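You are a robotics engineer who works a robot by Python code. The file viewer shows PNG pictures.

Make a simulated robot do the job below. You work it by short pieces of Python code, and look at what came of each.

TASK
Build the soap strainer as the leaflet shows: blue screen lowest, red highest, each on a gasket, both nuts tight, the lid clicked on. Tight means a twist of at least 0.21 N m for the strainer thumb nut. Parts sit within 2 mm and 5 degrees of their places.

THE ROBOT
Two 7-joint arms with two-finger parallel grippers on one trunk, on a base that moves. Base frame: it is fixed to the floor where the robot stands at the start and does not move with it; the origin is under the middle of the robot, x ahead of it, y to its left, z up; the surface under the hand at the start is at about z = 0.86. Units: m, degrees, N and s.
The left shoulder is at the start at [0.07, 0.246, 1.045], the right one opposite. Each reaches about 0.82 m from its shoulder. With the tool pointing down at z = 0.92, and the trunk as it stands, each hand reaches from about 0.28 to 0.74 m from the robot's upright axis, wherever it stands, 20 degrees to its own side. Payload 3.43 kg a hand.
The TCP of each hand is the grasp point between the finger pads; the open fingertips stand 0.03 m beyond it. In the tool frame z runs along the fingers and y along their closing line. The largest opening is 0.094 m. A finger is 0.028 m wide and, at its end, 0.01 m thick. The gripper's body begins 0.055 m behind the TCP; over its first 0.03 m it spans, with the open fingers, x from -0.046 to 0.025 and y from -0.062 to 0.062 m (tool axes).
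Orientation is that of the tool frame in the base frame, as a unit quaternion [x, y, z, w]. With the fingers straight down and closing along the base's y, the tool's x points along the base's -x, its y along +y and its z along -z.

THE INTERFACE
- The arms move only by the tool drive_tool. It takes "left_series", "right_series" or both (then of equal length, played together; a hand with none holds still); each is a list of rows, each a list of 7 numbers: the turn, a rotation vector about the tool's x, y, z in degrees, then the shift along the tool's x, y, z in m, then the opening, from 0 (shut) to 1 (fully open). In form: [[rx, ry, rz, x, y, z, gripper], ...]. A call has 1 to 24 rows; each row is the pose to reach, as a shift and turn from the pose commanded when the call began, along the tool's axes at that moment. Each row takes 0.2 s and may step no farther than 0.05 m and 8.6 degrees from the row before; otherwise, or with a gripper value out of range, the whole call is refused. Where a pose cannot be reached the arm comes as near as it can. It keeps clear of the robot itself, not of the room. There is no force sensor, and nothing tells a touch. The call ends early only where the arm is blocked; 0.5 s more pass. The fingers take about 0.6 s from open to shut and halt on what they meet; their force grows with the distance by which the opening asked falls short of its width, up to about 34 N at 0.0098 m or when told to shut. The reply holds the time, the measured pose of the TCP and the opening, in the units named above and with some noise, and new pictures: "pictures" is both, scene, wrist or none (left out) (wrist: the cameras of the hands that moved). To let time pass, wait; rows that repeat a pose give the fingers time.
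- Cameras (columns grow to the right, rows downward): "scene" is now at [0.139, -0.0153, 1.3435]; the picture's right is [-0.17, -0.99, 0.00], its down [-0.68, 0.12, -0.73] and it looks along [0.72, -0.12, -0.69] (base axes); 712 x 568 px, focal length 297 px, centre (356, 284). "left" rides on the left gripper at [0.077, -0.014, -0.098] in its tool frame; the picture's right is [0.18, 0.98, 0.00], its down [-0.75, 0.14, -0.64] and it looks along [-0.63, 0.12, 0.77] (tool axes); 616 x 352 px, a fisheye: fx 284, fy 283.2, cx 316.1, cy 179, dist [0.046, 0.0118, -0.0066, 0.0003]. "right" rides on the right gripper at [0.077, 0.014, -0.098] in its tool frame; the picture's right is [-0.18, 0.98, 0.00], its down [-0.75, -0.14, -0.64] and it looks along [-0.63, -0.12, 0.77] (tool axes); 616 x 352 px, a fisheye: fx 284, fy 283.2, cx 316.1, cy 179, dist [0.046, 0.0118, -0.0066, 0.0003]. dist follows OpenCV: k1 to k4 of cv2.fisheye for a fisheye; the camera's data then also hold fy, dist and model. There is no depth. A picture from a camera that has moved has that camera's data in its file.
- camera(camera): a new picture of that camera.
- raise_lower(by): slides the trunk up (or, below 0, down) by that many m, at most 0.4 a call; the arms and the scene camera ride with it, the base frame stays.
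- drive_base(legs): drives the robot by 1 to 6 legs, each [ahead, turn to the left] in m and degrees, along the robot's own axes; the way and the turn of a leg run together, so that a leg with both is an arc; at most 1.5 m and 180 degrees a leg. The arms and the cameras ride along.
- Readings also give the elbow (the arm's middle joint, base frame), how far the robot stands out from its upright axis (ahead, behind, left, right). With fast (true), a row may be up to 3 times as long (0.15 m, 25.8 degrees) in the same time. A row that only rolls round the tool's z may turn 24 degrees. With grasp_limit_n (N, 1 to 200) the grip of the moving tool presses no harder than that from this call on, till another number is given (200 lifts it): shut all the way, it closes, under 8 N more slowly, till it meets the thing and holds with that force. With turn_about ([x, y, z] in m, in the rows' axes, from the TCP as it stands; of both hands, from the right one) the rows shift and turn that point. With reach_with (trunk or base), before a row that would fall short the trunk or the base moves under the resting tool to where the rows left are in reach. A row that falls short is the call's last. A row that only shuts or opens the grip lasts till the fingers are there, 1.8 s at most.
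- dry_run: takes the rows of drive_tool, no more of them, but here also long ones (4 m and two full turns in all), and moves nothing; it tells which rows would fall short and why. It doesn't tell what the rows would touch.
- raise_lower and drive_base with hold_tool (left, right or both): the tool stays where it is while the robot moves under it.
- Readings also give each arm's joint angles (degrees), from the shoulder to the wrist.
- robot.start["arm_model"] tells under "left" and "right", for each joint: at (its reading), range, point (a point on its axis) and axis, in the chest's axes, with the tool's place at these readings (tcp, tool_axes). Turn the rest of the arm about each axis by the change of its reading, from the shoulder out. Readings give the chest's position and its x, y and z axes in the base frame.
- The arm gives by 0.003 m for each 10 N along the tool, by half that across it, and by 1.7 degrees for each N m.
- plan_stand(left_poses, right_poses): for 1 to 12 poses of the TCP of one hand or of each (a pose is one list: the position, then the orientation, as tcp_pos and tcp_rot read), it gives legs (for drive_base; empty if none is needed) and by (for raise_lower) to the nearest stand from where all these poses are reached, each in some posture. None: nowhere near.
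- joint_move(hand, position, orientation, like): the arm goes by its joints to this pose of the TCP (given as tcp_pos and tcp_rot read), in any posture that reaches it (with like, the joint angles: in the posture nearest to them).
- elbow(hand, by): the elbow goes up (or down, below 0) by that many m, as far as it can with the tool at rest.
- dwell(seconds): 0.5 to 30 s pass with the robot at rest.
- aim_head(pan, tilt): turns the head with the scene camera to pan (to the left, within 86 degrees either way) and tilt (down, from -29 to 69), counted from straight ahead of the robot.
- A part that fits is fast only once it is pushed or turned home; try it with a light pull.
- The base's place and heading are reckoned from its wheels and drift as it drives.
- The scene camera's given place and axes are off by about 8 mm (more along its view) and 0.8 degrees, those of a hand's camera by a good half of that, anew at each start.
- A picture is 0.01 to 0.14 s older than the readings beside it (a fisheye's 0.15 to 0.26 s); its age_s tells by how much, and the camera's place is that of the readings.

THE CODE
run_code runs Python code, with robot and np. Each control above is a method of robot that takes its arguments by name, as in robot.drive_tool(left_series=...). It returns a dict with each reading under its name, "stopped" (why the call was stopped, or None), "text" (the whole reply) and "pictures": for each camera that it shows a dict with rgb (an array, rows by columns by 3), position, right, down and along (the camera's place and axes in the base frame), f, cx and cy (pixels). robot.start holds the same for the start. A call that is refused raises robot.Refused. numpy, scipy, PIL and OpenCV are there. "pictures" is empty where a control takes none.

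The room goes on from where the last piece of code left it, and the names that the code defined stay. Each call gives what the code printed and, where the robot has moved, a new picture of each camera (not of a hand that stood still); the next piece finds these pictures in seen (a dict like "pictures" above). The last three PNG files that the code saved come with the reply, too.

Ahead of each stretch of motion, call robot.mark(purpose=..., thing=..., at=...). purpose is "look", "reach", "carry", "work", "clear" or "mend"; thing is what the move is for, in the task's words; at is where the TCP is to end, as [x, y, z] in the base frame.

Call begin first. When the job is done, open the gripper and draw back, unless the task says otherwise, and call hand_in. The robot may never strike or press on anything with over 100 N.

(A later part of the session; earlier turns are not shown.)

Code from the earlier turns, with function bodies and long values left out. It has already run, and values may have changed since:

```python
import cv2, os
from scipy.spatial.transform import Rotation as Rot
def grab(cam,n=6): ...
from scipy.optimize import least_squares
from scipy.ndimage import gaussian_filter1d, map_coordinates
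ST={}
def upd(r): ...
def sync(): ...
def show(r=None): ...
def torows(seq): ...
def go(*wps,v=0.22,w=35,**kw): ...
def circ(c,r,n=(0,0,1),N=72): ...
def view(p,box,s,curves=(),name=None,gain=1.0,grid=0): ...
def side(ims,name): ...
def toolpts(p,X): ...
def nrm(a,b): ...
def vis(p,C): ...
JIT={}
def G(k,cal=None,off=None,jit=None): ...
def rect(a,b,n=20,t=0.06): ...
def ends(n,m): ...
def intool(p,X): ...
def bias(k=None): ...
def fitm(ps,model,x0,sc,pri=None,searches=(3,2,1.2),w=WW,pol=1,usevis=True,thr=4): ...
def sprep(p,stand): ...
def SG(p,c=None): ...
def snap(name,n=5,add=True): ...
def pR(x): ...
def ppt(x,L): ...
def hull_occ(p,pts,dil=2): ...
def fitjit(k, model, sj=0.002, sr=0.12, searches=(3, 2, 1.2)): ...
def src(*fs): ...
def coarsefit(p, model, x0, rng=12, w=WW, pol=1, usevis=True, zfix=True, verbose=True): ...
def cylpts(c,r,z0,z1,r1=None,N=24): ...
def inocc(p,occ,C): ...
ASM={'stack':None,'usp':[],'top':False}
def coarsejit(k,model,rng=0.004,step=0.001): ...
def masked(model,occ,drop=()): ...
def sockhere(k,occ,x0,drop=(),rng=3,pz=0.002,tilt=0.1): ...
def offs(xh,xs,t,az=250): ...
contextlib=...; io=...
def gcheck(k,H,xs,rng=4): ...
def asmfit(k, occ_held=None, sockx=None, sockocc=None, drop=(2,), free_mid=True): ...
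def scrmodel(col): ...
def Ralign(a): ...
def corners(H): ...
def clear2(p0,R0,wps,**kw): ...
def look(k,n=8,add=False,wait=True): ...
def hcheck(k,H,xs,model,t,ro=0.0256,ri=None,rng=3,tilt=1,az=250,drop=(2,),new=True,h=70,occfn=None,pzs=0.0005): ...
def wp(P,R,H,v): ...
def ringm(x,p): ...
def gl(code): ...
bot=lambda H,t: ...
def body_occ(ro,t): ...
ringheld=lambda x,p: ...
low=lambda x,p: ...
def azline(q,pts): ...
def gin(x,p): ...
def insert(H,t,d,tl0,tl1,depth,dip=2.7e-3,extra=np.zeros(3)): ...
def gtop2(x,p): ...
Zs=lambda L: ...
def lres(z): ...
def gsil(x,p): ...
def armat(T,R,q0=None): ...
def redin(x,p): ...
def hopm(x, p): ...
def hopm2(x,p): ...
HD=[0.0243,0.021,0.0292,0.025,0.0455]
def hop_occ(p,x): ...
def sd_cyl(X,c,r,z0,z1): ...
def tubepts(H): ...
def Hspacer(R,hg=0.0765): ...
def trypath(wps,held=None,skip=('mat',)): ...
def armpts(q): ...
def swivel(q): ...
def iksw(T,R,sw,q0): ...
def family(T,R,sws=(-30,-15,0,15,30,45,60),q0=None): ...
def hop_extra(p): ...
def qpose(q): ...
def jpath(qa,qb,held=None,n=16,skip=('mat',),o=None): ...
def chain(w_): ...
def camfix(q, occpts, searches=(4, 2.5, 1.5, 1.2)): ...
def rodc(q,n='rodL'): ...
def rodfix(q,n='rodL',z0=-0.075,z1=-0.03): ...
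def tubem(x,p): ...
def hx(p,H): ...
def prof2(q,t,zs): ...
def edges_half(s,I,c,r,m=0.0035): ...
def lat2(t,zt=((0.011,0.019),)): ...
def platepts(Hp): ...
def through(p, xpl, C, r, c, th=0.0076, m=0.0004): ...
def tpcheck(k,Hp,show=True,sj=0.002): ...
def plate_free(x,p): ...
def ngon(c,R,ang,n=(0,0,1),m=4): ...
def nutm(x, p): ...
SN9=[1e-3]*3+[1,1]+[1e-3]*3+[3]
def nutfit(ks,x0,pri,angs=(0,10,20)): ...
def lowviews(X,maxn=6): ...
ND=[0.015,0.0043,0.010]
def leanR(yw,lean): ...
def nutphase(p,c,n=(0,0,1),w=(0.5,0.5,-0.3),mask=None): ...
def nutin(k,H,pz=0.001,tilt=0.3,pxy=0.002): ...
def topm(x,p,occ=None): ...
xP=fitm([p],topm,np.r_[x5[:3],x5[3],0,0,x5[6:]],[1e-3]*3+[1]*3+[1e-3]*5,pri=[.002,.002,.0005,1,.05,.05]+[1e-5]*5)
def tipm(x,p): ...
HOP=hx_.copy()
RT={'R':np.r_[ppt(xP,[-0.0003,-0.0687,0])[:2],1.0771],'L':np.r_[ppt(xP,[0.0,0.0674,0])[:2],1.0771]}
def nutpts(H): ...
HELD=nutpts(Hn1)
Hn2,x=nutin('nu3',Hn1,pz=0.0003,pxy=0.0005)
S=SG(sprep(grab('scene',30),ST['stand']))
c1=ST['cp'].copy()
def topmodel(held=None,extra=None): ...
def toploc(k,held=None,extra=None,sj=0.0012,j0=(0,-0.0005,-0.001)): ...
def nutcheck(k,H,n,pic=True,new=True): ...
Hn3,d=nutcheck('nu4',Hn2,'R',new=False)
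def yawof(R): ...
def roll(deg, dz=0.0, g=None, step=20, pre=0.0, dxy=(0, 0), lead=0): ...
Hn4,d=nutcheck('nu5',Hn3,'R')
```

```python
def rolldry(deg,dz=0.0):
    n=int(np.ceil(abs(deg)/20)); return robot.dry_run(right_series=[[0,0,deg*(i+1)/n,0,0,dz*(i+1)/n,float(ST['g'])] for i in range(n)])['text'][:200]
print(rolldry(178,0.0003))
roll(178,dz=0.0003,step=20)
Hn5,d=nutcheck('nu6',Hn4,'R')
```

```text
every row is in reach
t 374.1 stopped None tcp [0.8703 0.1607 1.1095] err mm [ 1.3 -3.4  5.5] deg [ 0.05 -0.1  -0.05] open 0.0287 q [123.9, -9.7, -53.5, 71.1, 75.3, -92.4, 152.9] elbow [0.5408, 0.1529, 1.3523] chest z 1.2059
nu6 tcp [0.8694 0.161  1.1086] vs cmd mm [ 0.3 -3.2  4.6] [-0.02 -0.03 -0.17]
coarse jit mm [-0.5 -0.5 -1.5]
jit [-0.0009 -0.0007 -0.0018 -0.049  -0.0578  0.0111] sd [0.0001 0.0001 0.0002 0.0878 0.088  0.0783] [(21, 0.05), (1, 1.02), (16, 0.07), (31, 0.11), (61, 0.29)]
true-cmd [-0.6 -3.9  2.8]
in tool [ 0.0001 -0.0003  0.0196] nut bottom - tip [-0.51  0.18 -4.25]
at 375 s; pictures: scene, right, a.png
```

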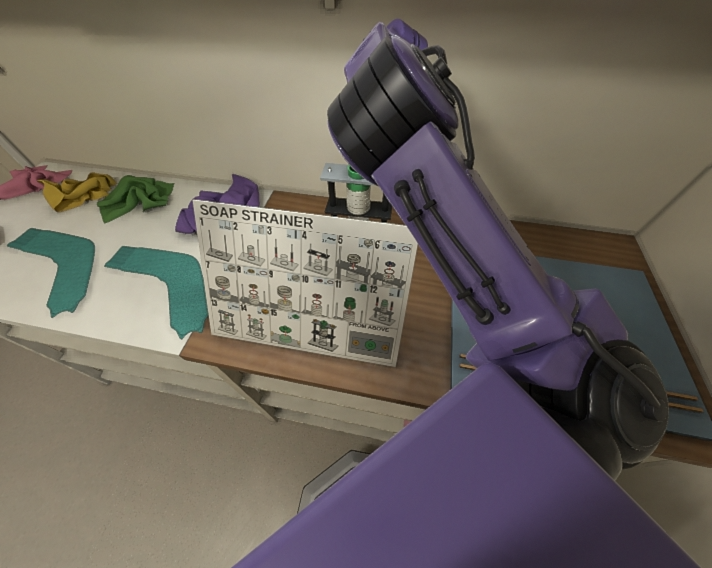

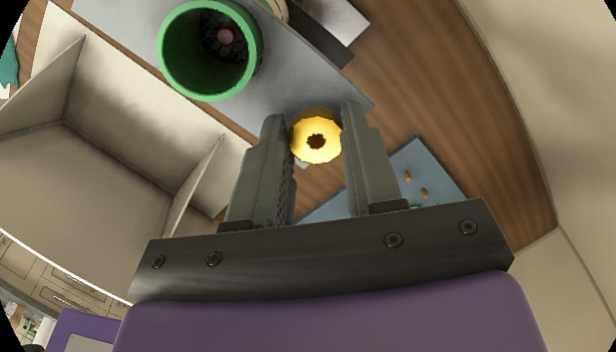

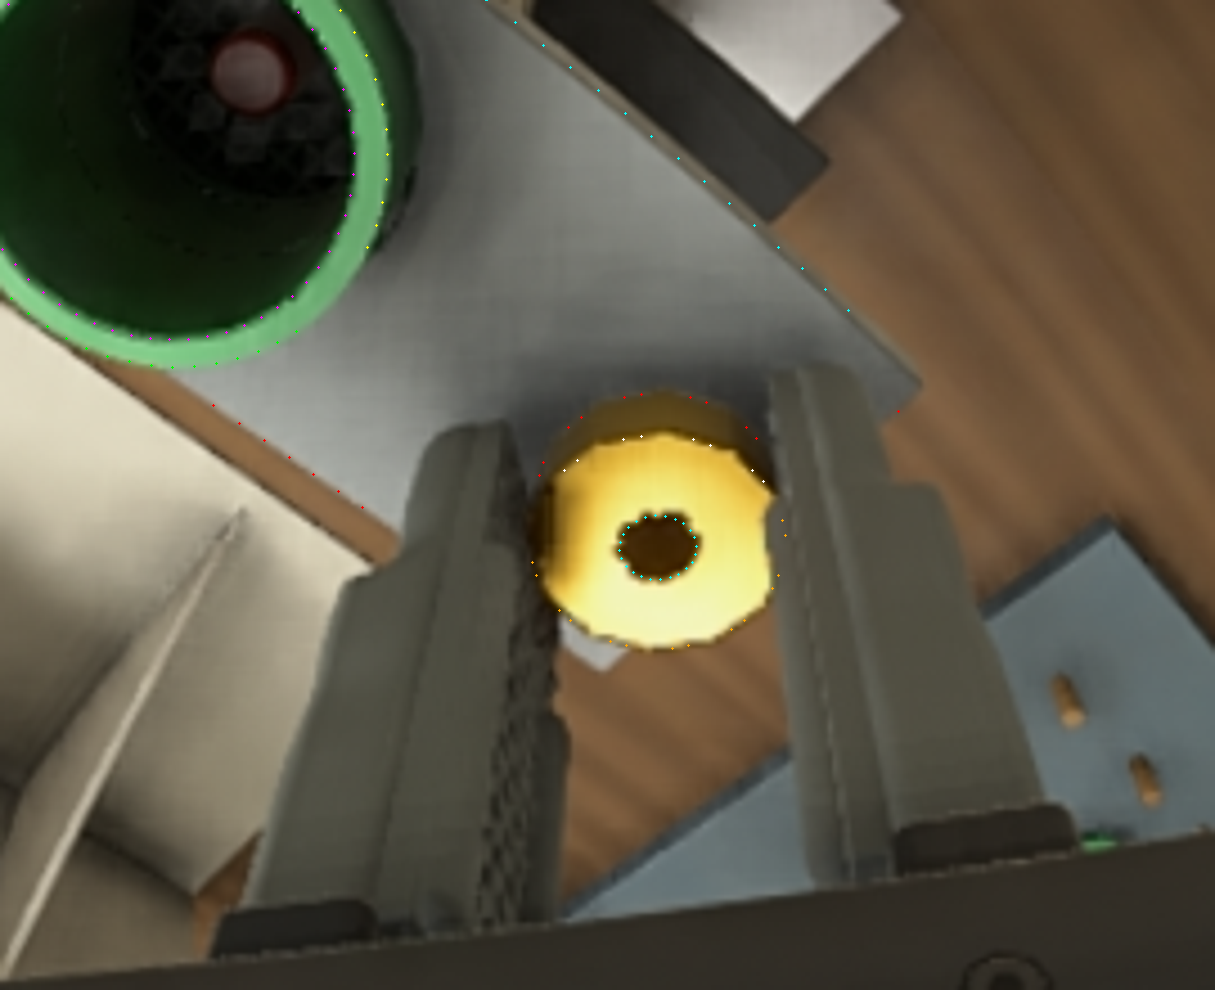

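```python
def rewind(deg,up=0.0,limit=12,op=0.038,step=22,dxy=(0,0)):
    n=int(np.ceil(deg/step))+1; s=np.r_[0,np.cumsum(np.r_[0.5,np.ones(n-2),0.5])]; s=(s/s[-1])[1:]
    p0,R0_=ST['cp'].copy(),ST['cR'].copy(); g=op/0.094; sh=R0_.T@np.r_[dxy,up]
    rows=[[0,0,0,0,0,0,g]]+[[0,0,float(-deg*a)]+[float(v) for v in sh*min(1,3*a)]+[g] for a in s]
    rows+=[rows[-1][:6]+[g],rows[-1][:6]+[0.0]]
    r=robot.drive_tool(right_series=rows,grasp_limit_n=limit); upd(r)
    ST['cp']=p0+R0_@sh; ST['cR']=R0_@Rot.from_rotvec([0,0,-np.radians(deg)]).as_matrix(); ST['g']=0.0
    if r['stopped'] or 'short by' in r['text']: print('STOPPED',r['text']); sync(); raise RuntimeError
    show(); return r
print(rolldry(-270))
rewind(270,up=0.0015)
Hn6,d=nutcheck('nu7',Hn5,'R',new=True)
```

```text
every row is in reach
t 379.6 stopped None tcp [0.8688 0.1612 1.1074] err mm [-0.2 -2.9  1.9] deg [ 0.    0.36 -0.43] open 0.029 q [135.7, 4.1, -29.4, 71.0, 42.0, -81.4, -107.1] elbow [0.5577, 0.091, 1.3918] chest z 1.2063
nu7 tcp [0.869  0.1623 1.1072] vs cmd mm [-0.1 -1.9  1.6] [ 0.03  0.31 -0.54]
coarse jit mm [ 0.  -1.5  0. ]
jit [-0.0004 -0.0015 -0.0005  0.0082 -0.0511  0.1141] sd [0.0001 0.0001 0.0002 0.0955 0.0924 0.0811] [(10, 0.1), (41, 0.23), (5, 0.18), (7, 0.18), (13, 0.19)]
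true-cmd [-0.5 -3.3  1.1]
in tool [-0.0003 -0.0001  0.0195] nut bottom - tip [-0.54  0.61 -4.33]
at 380 s; pictures: scene, right, a.png
```

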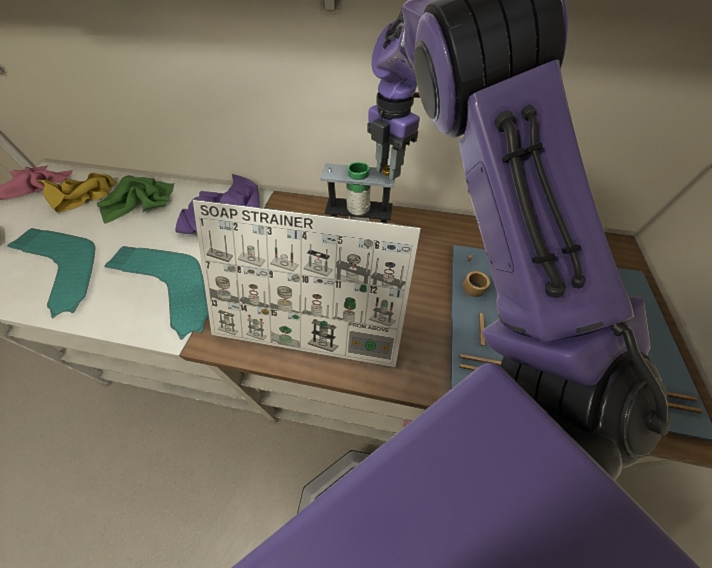

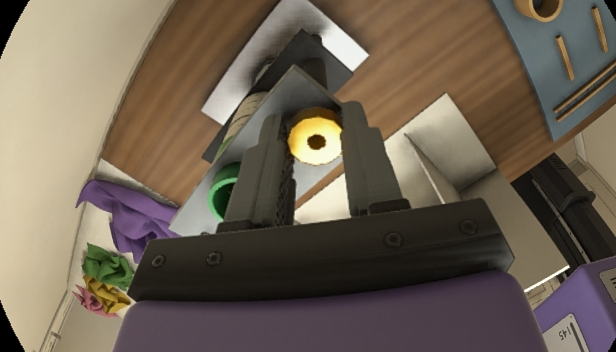

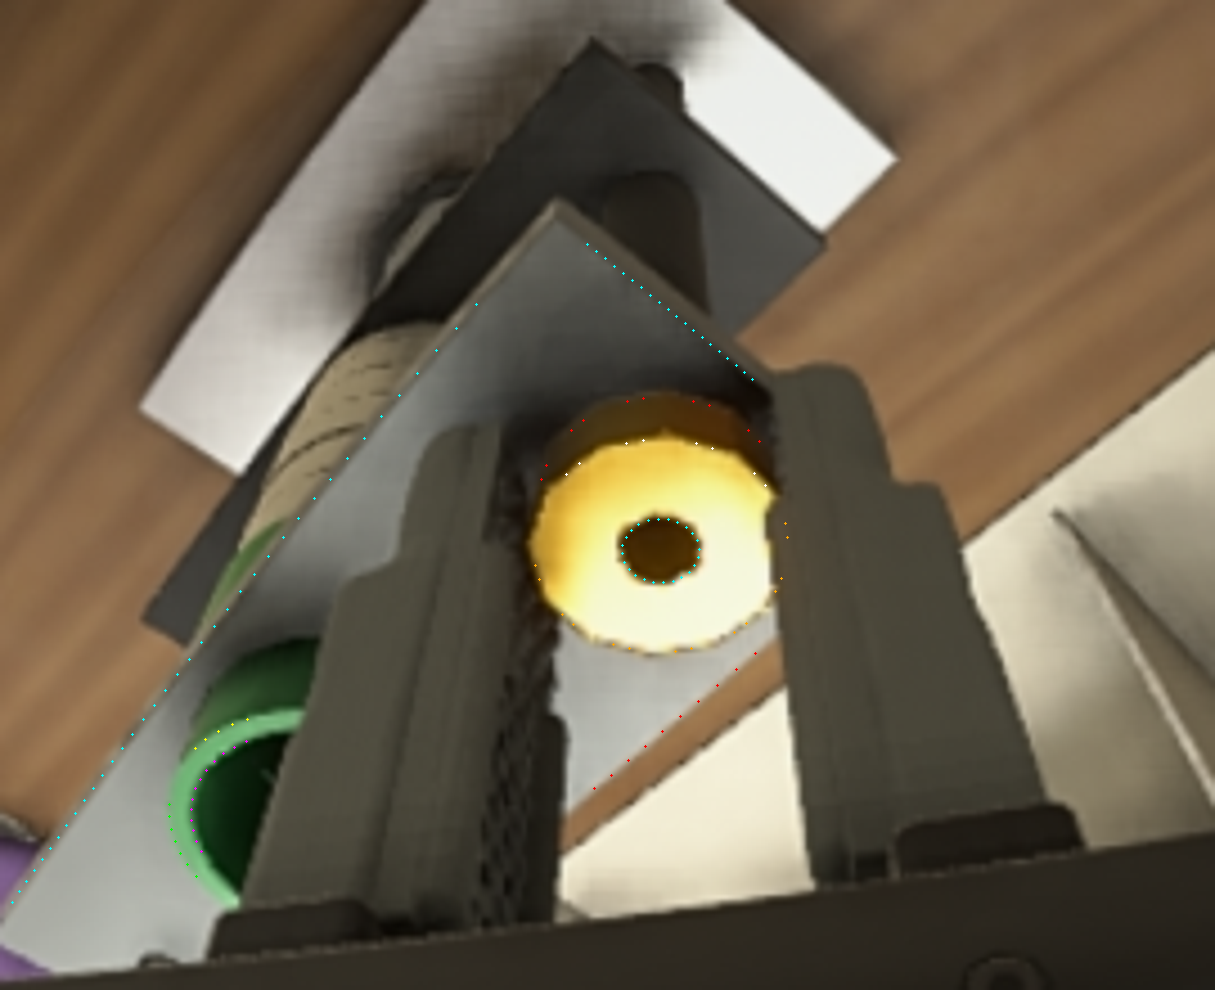

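```python
Sref=S
def shift(a,b,box):
    x0,y0,x1,y1=box; A=cv2.GaussianBlur(a['rgb'].astype(np.float32).mean(2),(0,0),0.7); B=cv2.GaussianBlur(b['rgb'].astype(np.float32).mean(2),(0,0),0.7)
    yy,xx=np.mgrid[y0:y1,x0:x1]
    f=lambda d:(map_coordinates(B,[yy+d[1],xx+d[0]],order=3)*d[2]+d[3]-A[y0:y1,x0:x1]).ravel()
    return least_squares(f,[0,0,1,0],loss='soft_l1',f_scale=3).x[:2]
def scenemove(ref=None):
    Sn=SG(sprep(grab('scene',20),ST['stand'])); ref=ref or Sref
    o={n:shift(ref,Sn,b) for n,b in(('leaflet',(215,230,330,300)),('left end',(316,160,342,212)),('hopper',(345,158,366,212)))}
    print({n:(v-o['leaflet']*(n!='leaflet')).round(2) for n,v in o.items()},'px; 1 px = 2.3 mm'); return Sn
Sn=scenemove()
Lref=sprep(grab('left',20),ST['stand'])
side([view(Sref,(305,140,415,230),8,[]),view(Sn,(305,140,415,230),8,[])],'a.png')
```

```text
{'leaflet': array([-0.03,  0.07]), 'left end': array([-0.04,  0.17]), 'hopper': array([-0.05,  0.33])} px; 1 px = 2.3 mm
at 380 s; pictures: a.png
```

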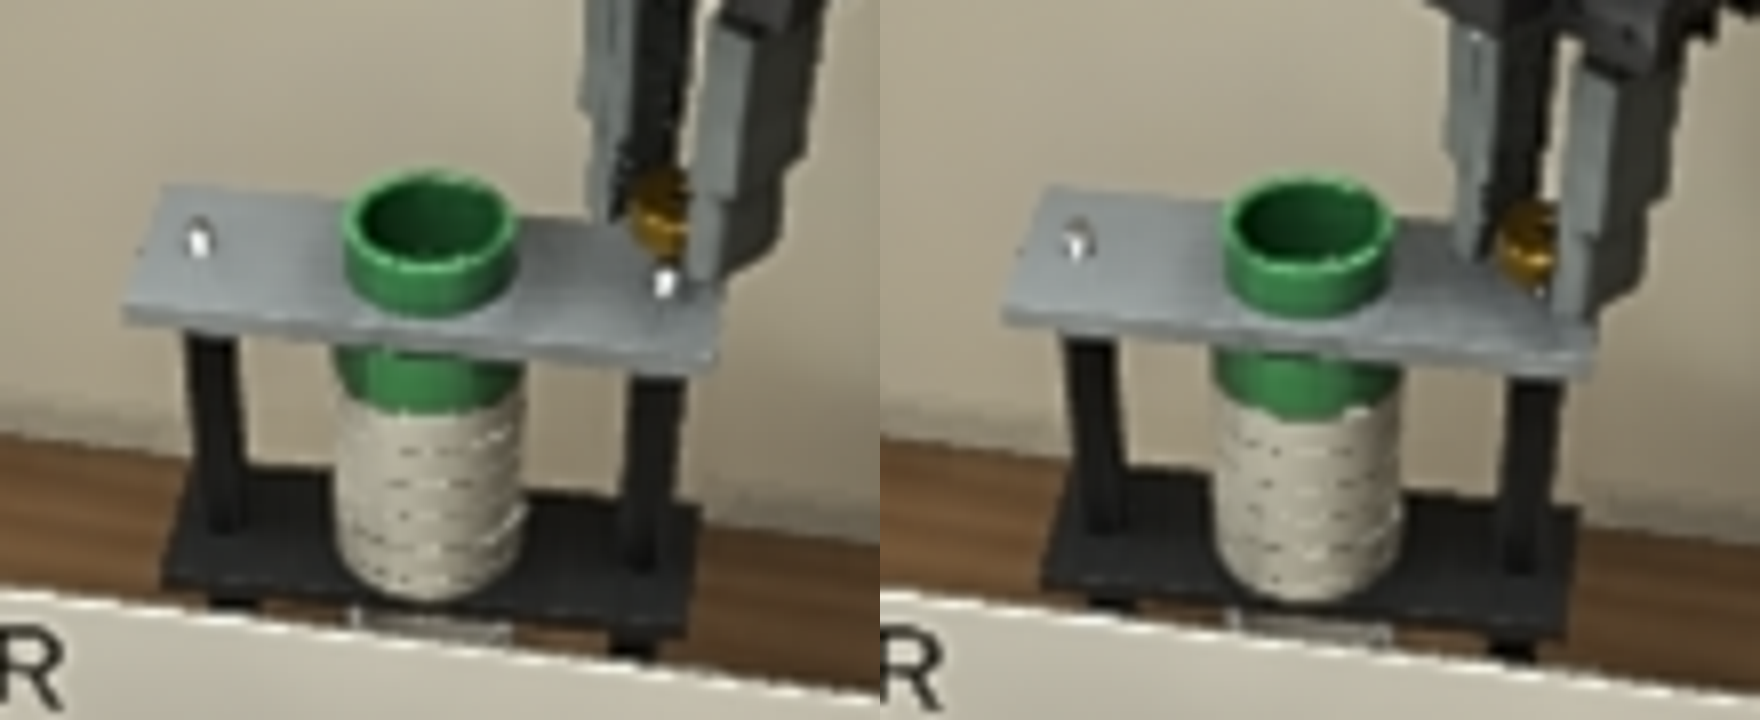

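```python
roll(270,dz=0.0018,step=22)
Hn7,d=nutcheck('nu8',Hn6,'R')
print(ST['o'])
```

```text
t 383.4 stopped None tcp [0.8699 0.1596 1.1068] err mm [ 0.9 -4.5  3.1] deg [-0.15  0.05 -0.66] open 0.0287 q [123.3, -10.0, -54.1, 71.3, 76.1, -92.6, 153.4] elbow [0.5388, 0.1557, 1.3526] chest z 1.2053
nu8 tcp [0.8689 0.1603 1.1065] vs cmd mm [-0.2 -3.9  2.7] [-0.21  0.07 -0.73]
coarse jit mm [ 0.  0. -1.]
jit [-0.0004 -0.0002 -0.0014 -0.0678 -0.0436  0.0273] sd [0.0001 0.0001 0.0002 0.0879 0.0872 0.0761] [(21, 0.09), (9, 0.85), (18, 0.18), (30, 0.11), (60, 0.28)]
true-cmd [-0.5 -4.   1.3]
in tool [-0.0001 -0.0004  0.0194] nut bottom - tip [-0.67 -0.24 -5.82]
0.0287
at 384 s; pictures: scene, right, a.png
```

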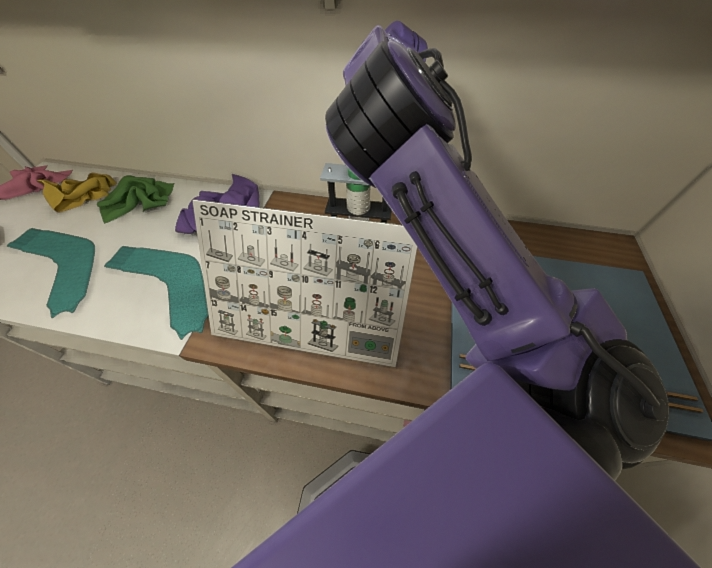

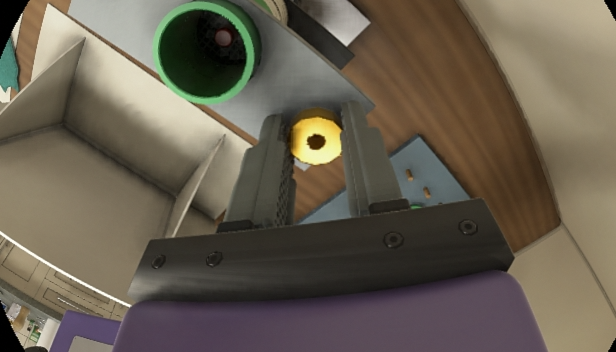

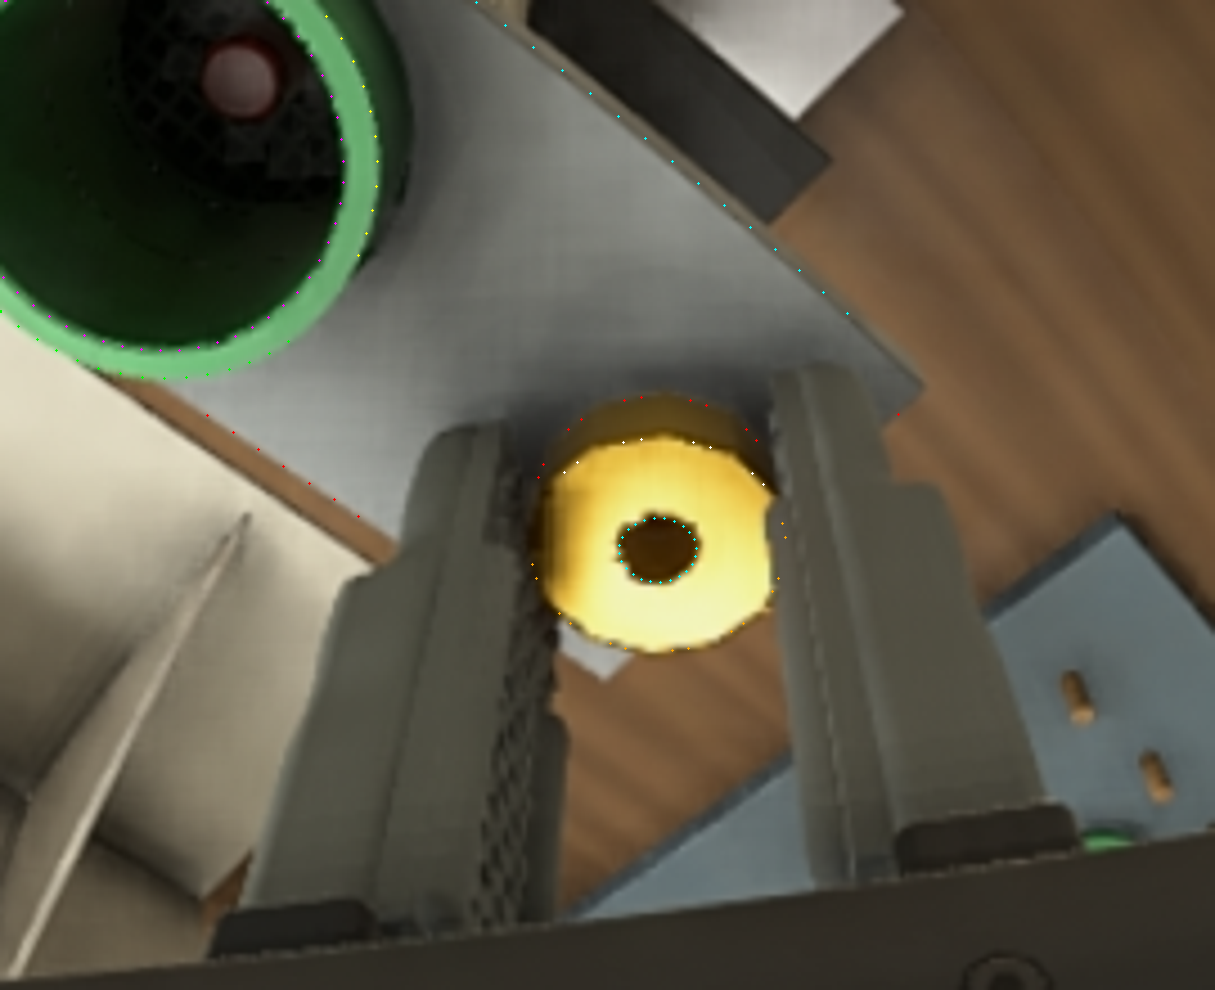

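```python
rewind(270,up=0.0)
roll(270,dz=0.0014,step=22)
Hn8,d=nutcheck('nu9',Hn7,'R')
print(ST['o'])
```

```text
t 388.8 stopped None tcp [0.8684 0.1603 1.1054] err mm [-0.6 -3.8  1.7] deg [ 0.04  0.11 -0.17] open 0.0287 q [135.5, 3.7, -29.8, 71.1, 42.6, -81.3, -107.7] elbow [0.5558, 0.0893, 1.3912] chest z 1.2049
t 392.1 stopped None tcp [0.8702 0.16   1.1052] err mm [ 1.2 -4.1  2.9] deg [ 0.05  0.15 -0.56] open 0.0287 q [123.5, -9.9, -53.6, 71.3, 75.7, -92.3, 153.2] elbow [0.5381, 0.1586, 1.3487] chest z 1.2049
nu9 tcp [0.8697 0.1605 1.1044] vs cmd mm [ 0.7 -3.7  2. ] [-0.2   0.07 -0.6 ]
coarse jit mm [-0.5 -0.5  0. ]
jit [-0.0009 -0.0002 -0.0009 -0.0527 -0.0398  0.0372] sd [0.0001 0.     0.0002 0.0881 0.0878 0.0769] [(19, 0.1), (7, 0.85), (18, 0.15), (31, 0.1), (61, 0.3)]
true-cmd [-0.2 -3.9  1.1]
in tool [-0.0008 -0.0004  0.0193] nut bottom - tip [-0.81 -0.52 -7.32]
0.0287
at 393 s; pictures: scene, a.png
```

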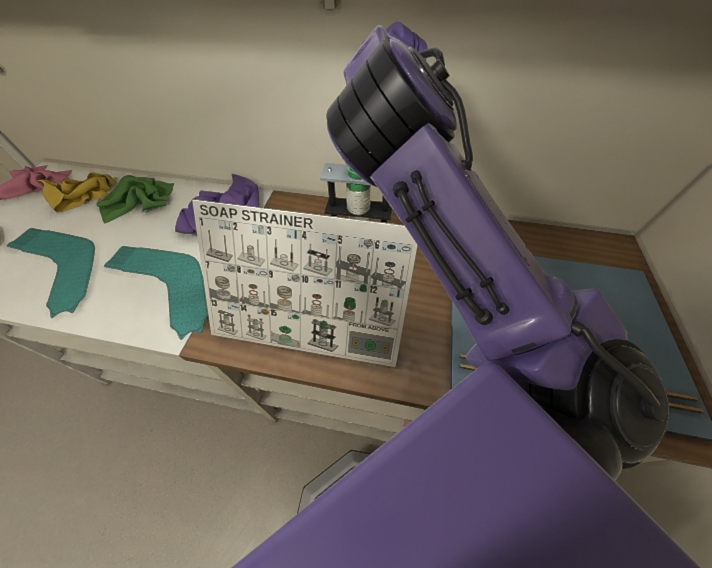

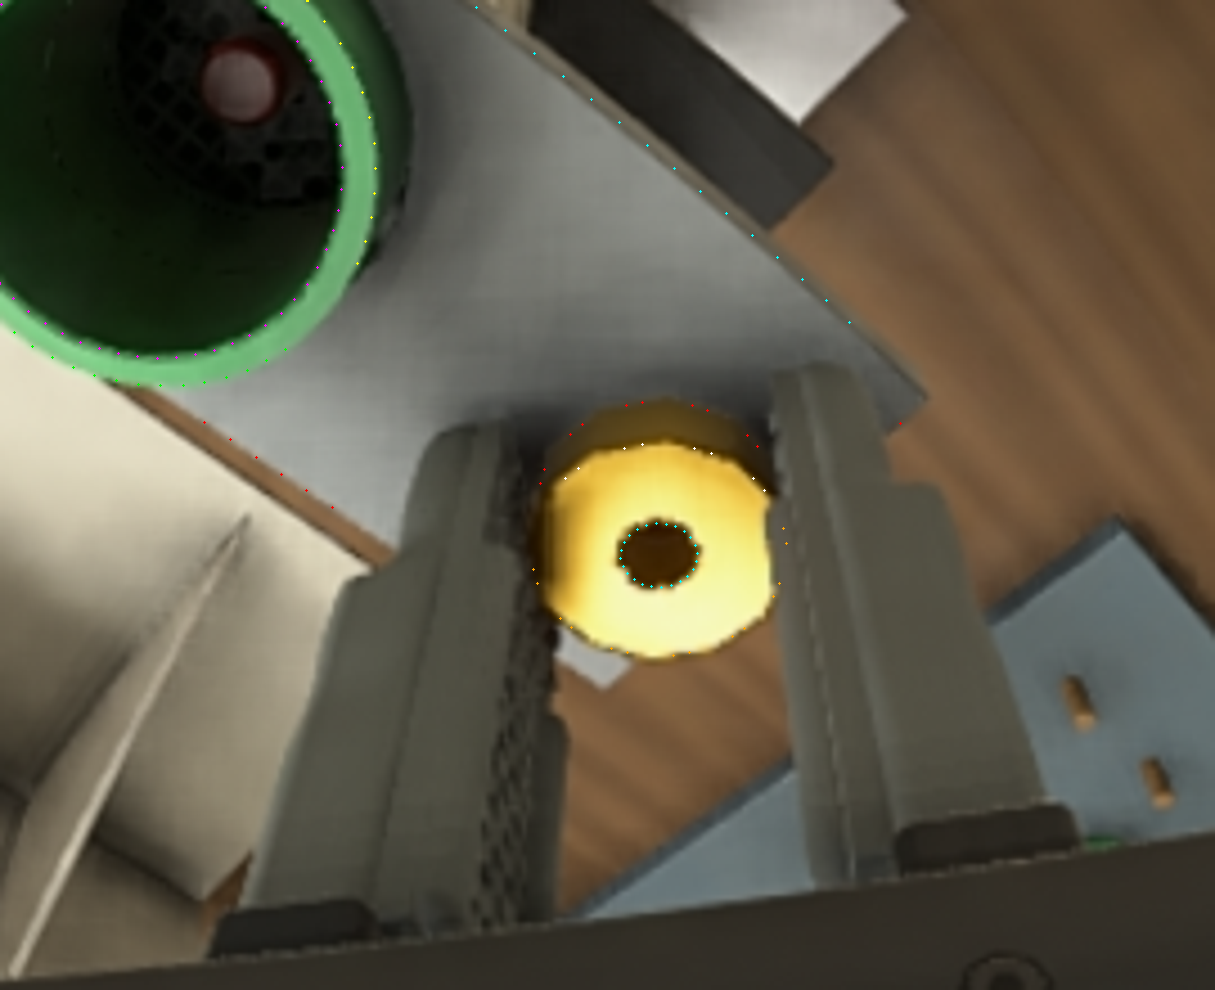

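```python
def nutstate(k,H,n,pic=True):
    H2,d=nutcheck(k,H,n,pic=pic); p=G(k)
    ph=nutphase(p,toolpts(p,H2['c']),w=(0.5,0.3,-0.8)); yw=yawof(p['tR'])
    print('hand yaw',round(yw,2),'yaw err',round((yw-yawof(ST['cR'])+180)%360-180,2),'nut flats - hand',round((ph-yw+15)%30-15,1),'opening',ST['o'])
    return H2,d
rewind(270,up=-0.0003)
roll(90,dz=0.0005,step=15)
Hn9,d=nutstate('nu10',Hn8,'R')
```

```text
t 397.5 stopped None tcp [0.8691 0.16   1.1034] err mm [ 0.1 -4.1  1.4] deg [ 0.15  0.07 -0.17] open 0.0287 q [134.8, 2.9, -31.1, 71.2, 44.5, -81.3, -108.7] elbow [0.5551, 0.0948, 1.3917] chest z 1.2048
t 399.4 stopped None tcp [0.8689 0.1599 1.1031] err mm [-0.1 -4.2  1.6] deg [ 0.15 -0.05 -0.2 ] open 0.0287 q [130.0, -3.6, -41.3, 71.5, 59.2, -85.0, -24.1] elbow [0.5455, 0.1256, 1.3772] chest z 1.2051
nu10 tcp [0.8687 0.1606 1.1031] vs cmd mm [-0.3 -3.5  1.5] [ 0.31  0.05 -0.27]
coarse jit mm [0.5 0.  0.5]
jit [ 0.0006  0.0003 -0.0006 -0.0148 -0.0212  0.0002] sd [0.0001 0.0001 0.0003 0.0988 0.0978 0.0884] [(2, 0.67), (28, 0.09), (9, 0.26), (1, 0.12), (13, 0.15)]
true-cmd [ 0.2 -3.2  0.9]
in tool [-0.0014 -0.0005  0.0191] nut bottom - tip [ 1.62  1.25 -8.1 ]
mean r 15.01 shift [-0.33 -0.26] amp 0.11 flat azimuth 23.5 n 77
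hand yaw 51.76 yaw err -0.24 nut flats - hand 1.8 opening 0.0287
at 400 s; pictures: scene, right, a.png
```

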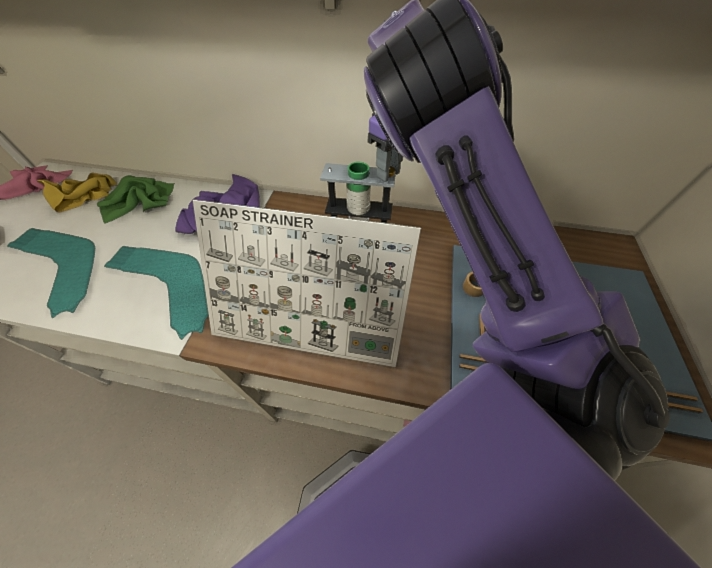

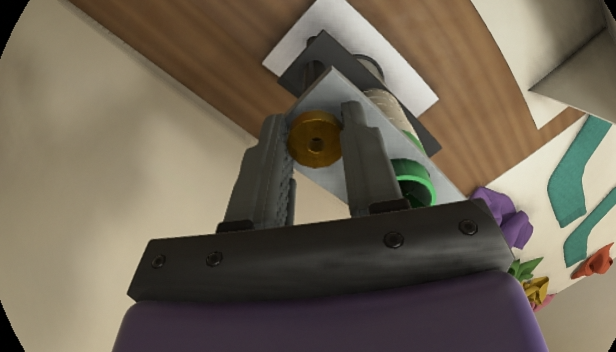

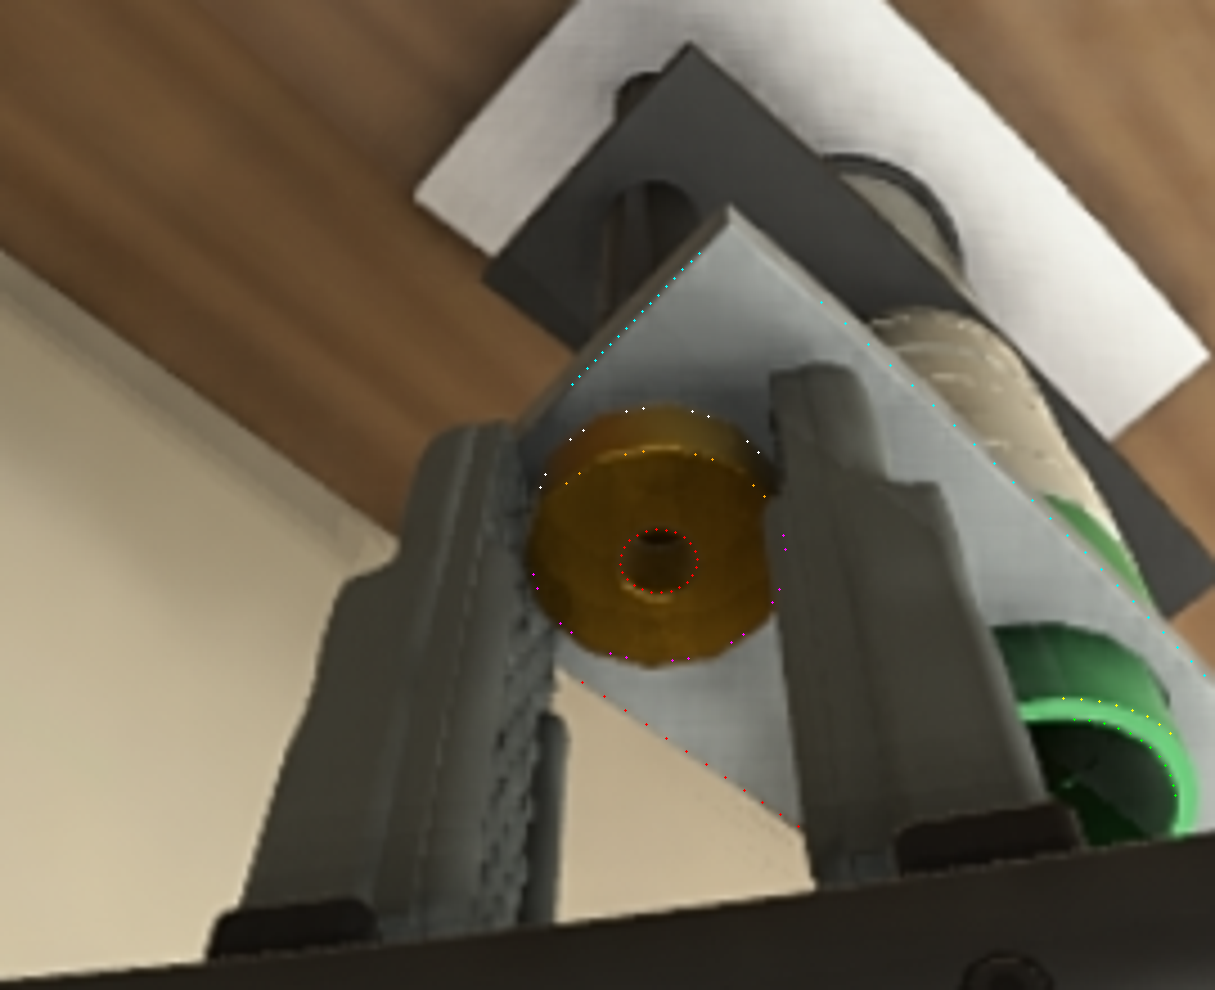

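```python
roll(40,dz=0.0,step=10)
Hn10,d=nutstate('nu11',Hn9,'R')
```

```text
t 401.4 stopped None tcp [0.8689 0.16   1.103 ] err mm [-0.1 -4.1  1.5] deg [ 0.22  0.14 -0.41] open 0.0287 q [128.3, -5.6, -44.8, 71.5, 64.1, -87.0, 14.9] elbow [0.5454, 0.1351, 1.3717] chest z 1.206
nu11 tcp [0.8695 0.1605 1.1029] vs cmd mm [ 0.4 -3.6  1.4] [ 0.14  0.15 -0.4 ]
coarse jit mm [ 0.5  0.5 -1. ]
jit [ 0.0003  0.0006 -0.001  -0.0276  0.0139  0.0016] sd [0.0001 0.0001 0.0001 0.058  0.085  0.0653] [(38, 0.1), (38, 0.19), (21, 0.11), (30, 0.18), (58, 0.31)]
true-cmd [ 0.7 -3.1  0.4]
in tool [-0.0011 -0.0004  0.0187] nut bottom - tip [ 1.88  0.5  -8.3 ]
mean r 15.0 shift [-0.33 -0.12] amp 0.15 flat azimuth 11.8 n 104
hand yaw 11.6 yaw err -0.4 nut flats - hand 0.2 opening 0.0287
at 402 s; pictures: scene, right, a.png
```

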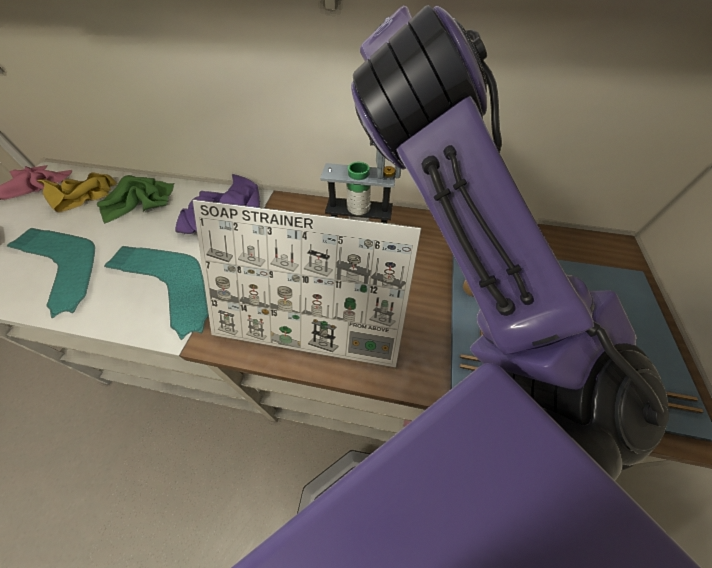

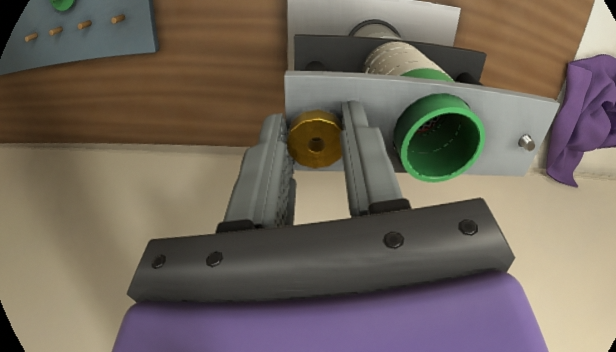

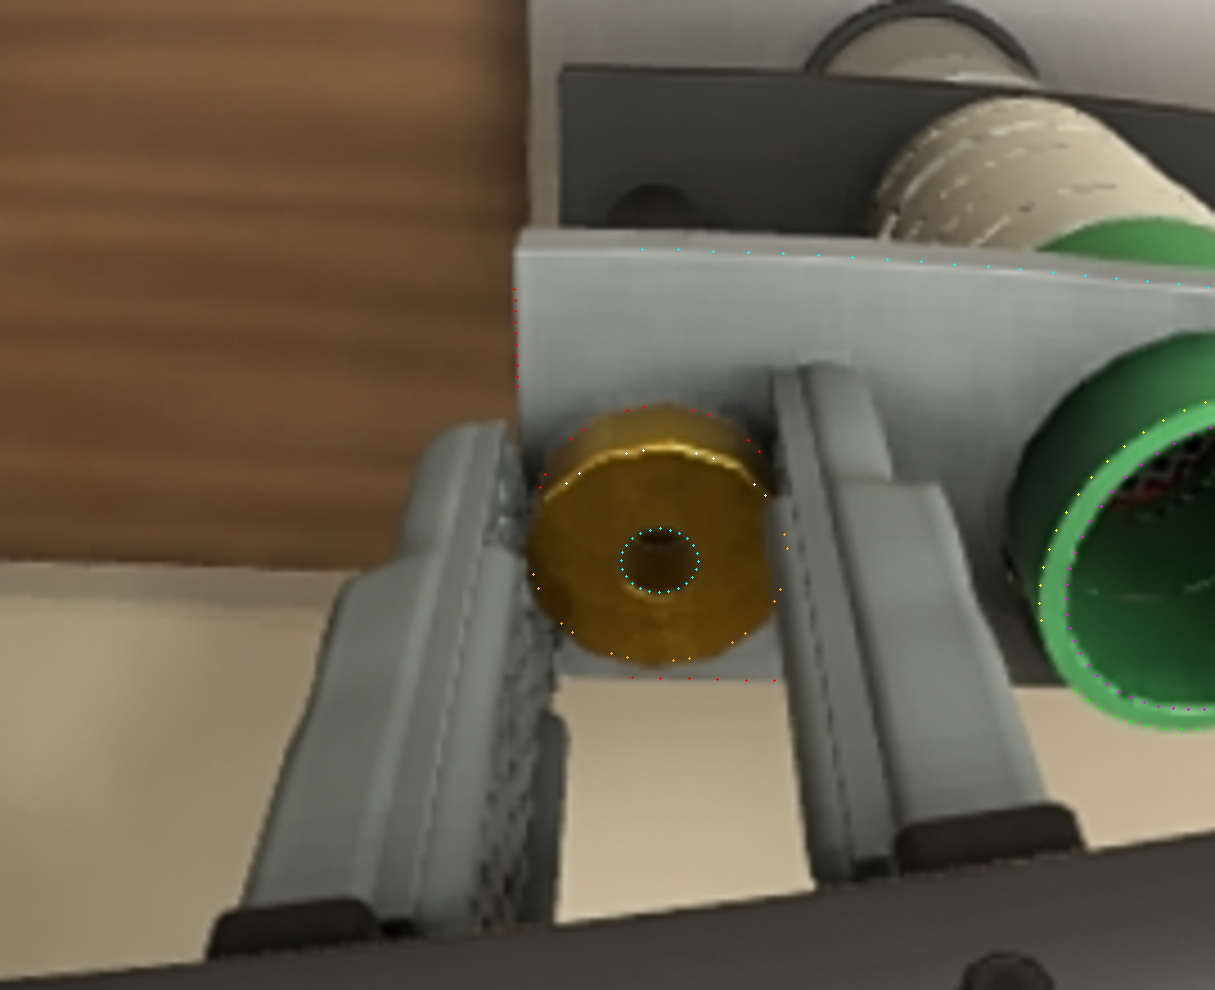

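```python
def nutz(k,n,z0,pxy=0.00005):
    p=G(k); yw=yawof(p['tR']); best=None
    with contextlib.redirect_stdout(io.StringIO()):
        x=np.r_[RT[n][:2],z0,0,0,ND,yw]
        xs=coarsefit(p,nutm,x,4,verbose=False)
        x=fitm([p],nutm,xs,SN9,pri=[.003,.003,1e-5,.05,.05,1e-5,1e-5,1e-5,3],searches=(2,1.5,1.2))
    c=p['position']; r=x[:3]-c; s=((RT[n][:2]-c[:2])@r[:2])/(r[:2]@r[:2]); X=c+r*s
    lat=np.cross(np.r_[r[:2]/np.linalg.norm(r[:2]),0],np.r_[X[:2]-RT[n][:2],0])[2]
    return X,lat
turn={'nu4':0,'nu5':90,'nu6':268,'nu7':268,'nu8':538,'nu9':808,'nu10':898,'nu11':938}
for k,t in turn.items():
    X,lat=nutz(k,'R',1.0892-t/360*0.00125); print(k,t,'yaw',round(yawof(G(k)['tR'])),'bottom - tip',round((X[2]-0.0144-1.0771)*1000,2),'lateral',round(lat*1000,2),'in tool',intool(G(k),X))
```

```text
nu4 0 yaw 140 bottom - tip -1.89 lateral -0.04 in tool [ 0.0002 -0.      0.0193]
nu5 90 yaw 50 bottom - tip -2.08 lateral -0.1 in tool [ 0.0009 -0.0002  0.019 ]
nu6 268 yaw -128 bottom - tip -3.54 lateral -0.43 in tool [ 0.0005 -0.0003  0.0189]
nu7 268 yaw 142 bottom - tip -2.87 lateral -0.02 in tool [0.0006 0.     0.018 ]
nu8 538 yaw -129 bottom - tip -4.42 lateral -0.35 in tool [ 0.0006 -0.0004  0.018 ]
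nu9 808 yaw -129 bottom - tip -5.43 lateral -0.24 in tool [ 0.0003 -0.0003  0.0174]
nu10 898 yaw 52 bottom - tip -4.84 lateral 0.0 in tool [0.0007 0.     0.0158]
nu11 938 yaw 12 bottom - tip -5.16 lateral 0.39 in tool [ 0.0009 -0.0001  0.0156]
at 402 s; pictures: none, as the robot has not moved
```

```python
roll(140,dz=0.0,step=20)
rewind(270,up=0.0022)
roll(270,dz=0.0009,step=22)
def nutstate(k,n,z0,pic=True):
    look(k,n=16); H=dict(c=np.array([0,0,0.019]),n=np.array([0,0,-1.]))
    p,cs=toploc(k,nutpts(H)); X,lat=nutz(k,n,z0)
    with contextlib.redirect_stdout(io.StringIO()): ph=nutphase(p,X,w=(0.5,0.3,-0.8))
    yw=yawof(p['tR'])
    print('bottom - tip',round((X[2]-0.0144-1.0771)*1000,2),'lateral',round(lat*1000,2),'in tool',intool(p,X),'| hand yaw',round(yw,2),'yaw err',round((yw-yawof(ST['cR'])+180)%360-180,2),'flats - hand',round((ph-yw+15)%30-15,1),'flats',round(ph,1),'opening',ST['o'])
    if pic: view(p,(170,20,440,240),4.5,cs+[ngon(X,ND[0],ph)],'a.png',gain=1.0)
    return X
X=nutstate('nu12','R',1.0847)
```

```text
t 404.0 stopped None tcp [0.8693 0.1601 1.1024] err mm [ 0.3 -4.   0.9] deg [ 0.21  0.1  -0.66] open 0.0287 q [122.9, -10.0, -54.2, 71.3, 76.6, -92.4, 152.9] elbow [0.5376, 0.1581, 1.3479] chest z 1.2051
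t 408.9 stopped None tcp [0.869  0.1614 1.1065] err mm [-0.  -2.7  2.8] deg [-0.22  0.07 -0.28] open 0.0287 q [135.0, 2.6, -31.2, 71.1, 44.6, -81.8, -108.3] elbow [0.5538, 0.0974, 1.3921] chest z 1.2043
t 412.2 stopped None tcp [0.869  0.1595 1.1051] err mm [-0.  -4.6  2.3] deg [-0.15  0.05 -0.2 ] open 0.0287 q [123.0, -10.2, -54.4, 71.3, 76.6, -92.7, 152.8] elbow [0.5369, 0.1574, 1.3502] chest z 1.2059
nu12 tcp [0.8682 0.1606 1.1051] vs cmd mm [-0.8 -3.6  2.2] [-0.1   0.12 -0.74]
coarse jit mm [ 0.5 -1.   0. ]
jit [-0.0002 -0.0009 -0.0012 -0.0289 -0.0282  0.0311] sd [0.0001 0.     0.0002 0.0877 0.0878 0.0779] [(21, 0.07), (2, 0.9), (16, 0.15), (30, 0.18), (61, 0.31)]
true-cmd [-1.  -4.5  1. ]
bottom - tip -7.12 lateral -0.38 in tool [ 0.0013 -0.0003  0.0195] | hand yaw -128.68 yaw err -0.68 flats - hand 1.1 flats 22.4 opening 0.0287
at 413 s; pictures: scene, right, a.png
```

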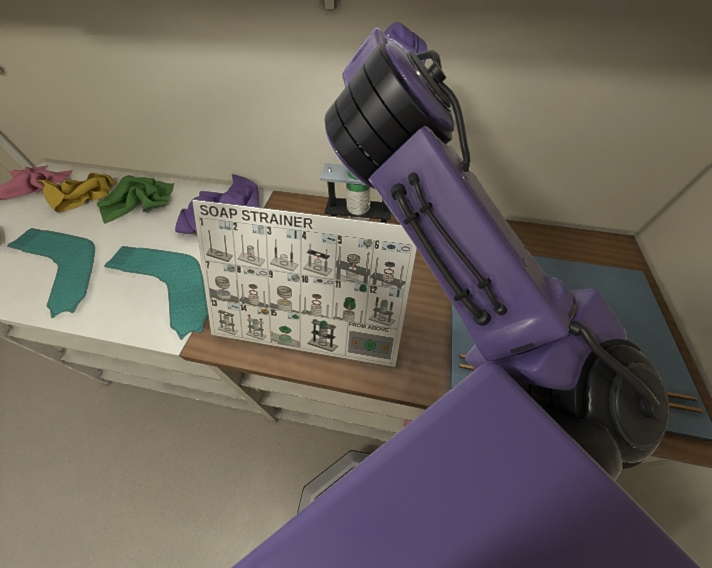

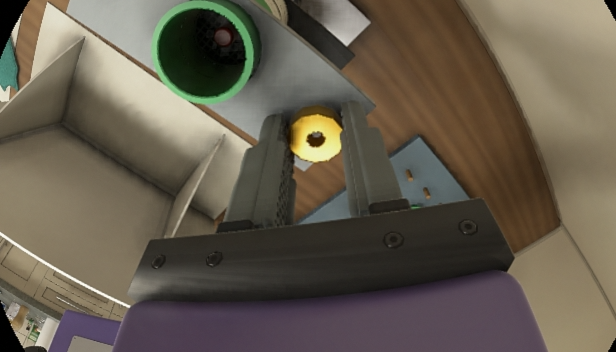

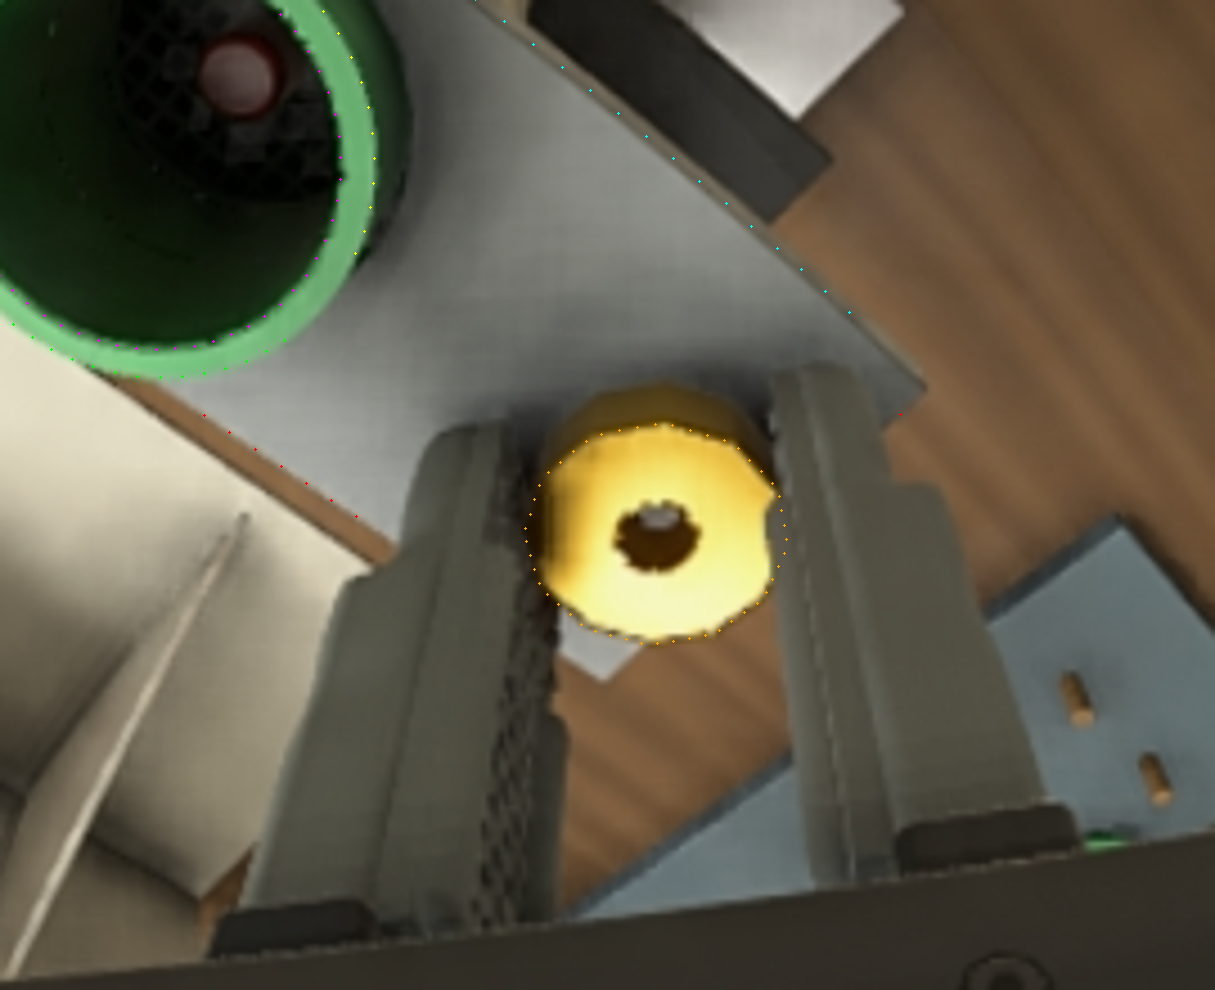

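```python
rewind(270,up=0.0)
roll(230,dz=0.0008,step=20)
X=nutstate('nu13','R',1.084)
```

```text
t 417.6 stopped None tcp [0.8687 0.1606 1.1051] err mm [-0.3 -3.5  2.3] deg [ 0.11 -0.04 -0.17] open 0.0287 q [134.5, 2.0, -32.3, 71.5, 46.2, -81.5, -109.6] elbow [0.5545, 0.0974, 1.3903] chest z 1.2067
t 420.7 stopped None tcp [0.8682 0.1624 1.1028] err mm [-0.8 -1.7  0.8] deg [-0.09  0.24 -0.06] open 0.0286 q [124.1, -9.2, -52.2, 71.1, 73.9, -91.5, 113.2] elbow [0.5377, 0.1535, 1.3513] chest z 1.2042
nu13 tcp [0.8686 0.1622 1.1029] vs cmd mm [-0.5 -1.9  0.9] [-0.17  0.22 -0.23]
coarse jit mm [ 0.5 -1.5 -1.5]
jit [ 0.0008 -0.001   0.0002 -0.0004  0.0188 -0.0408] sd [0.0001 0.0001 0.0003 0.0982 0.0963 0.0779] [(20, 0.1), (0, 0), (0, 0), (24, 0.19), (31, 0.51)]
true-cmd [ 0.3 -2.9  1.1]
bottom - tip -7.84 lateral -0.23 in tool [-0.0007 -0.0006  0.0195] | hand yaw -88.2 yaw err -0.2 flats - hand 1.7 flats 3.5 opening 0.0289
at 421 s; pictures: scene, right, a.png
```

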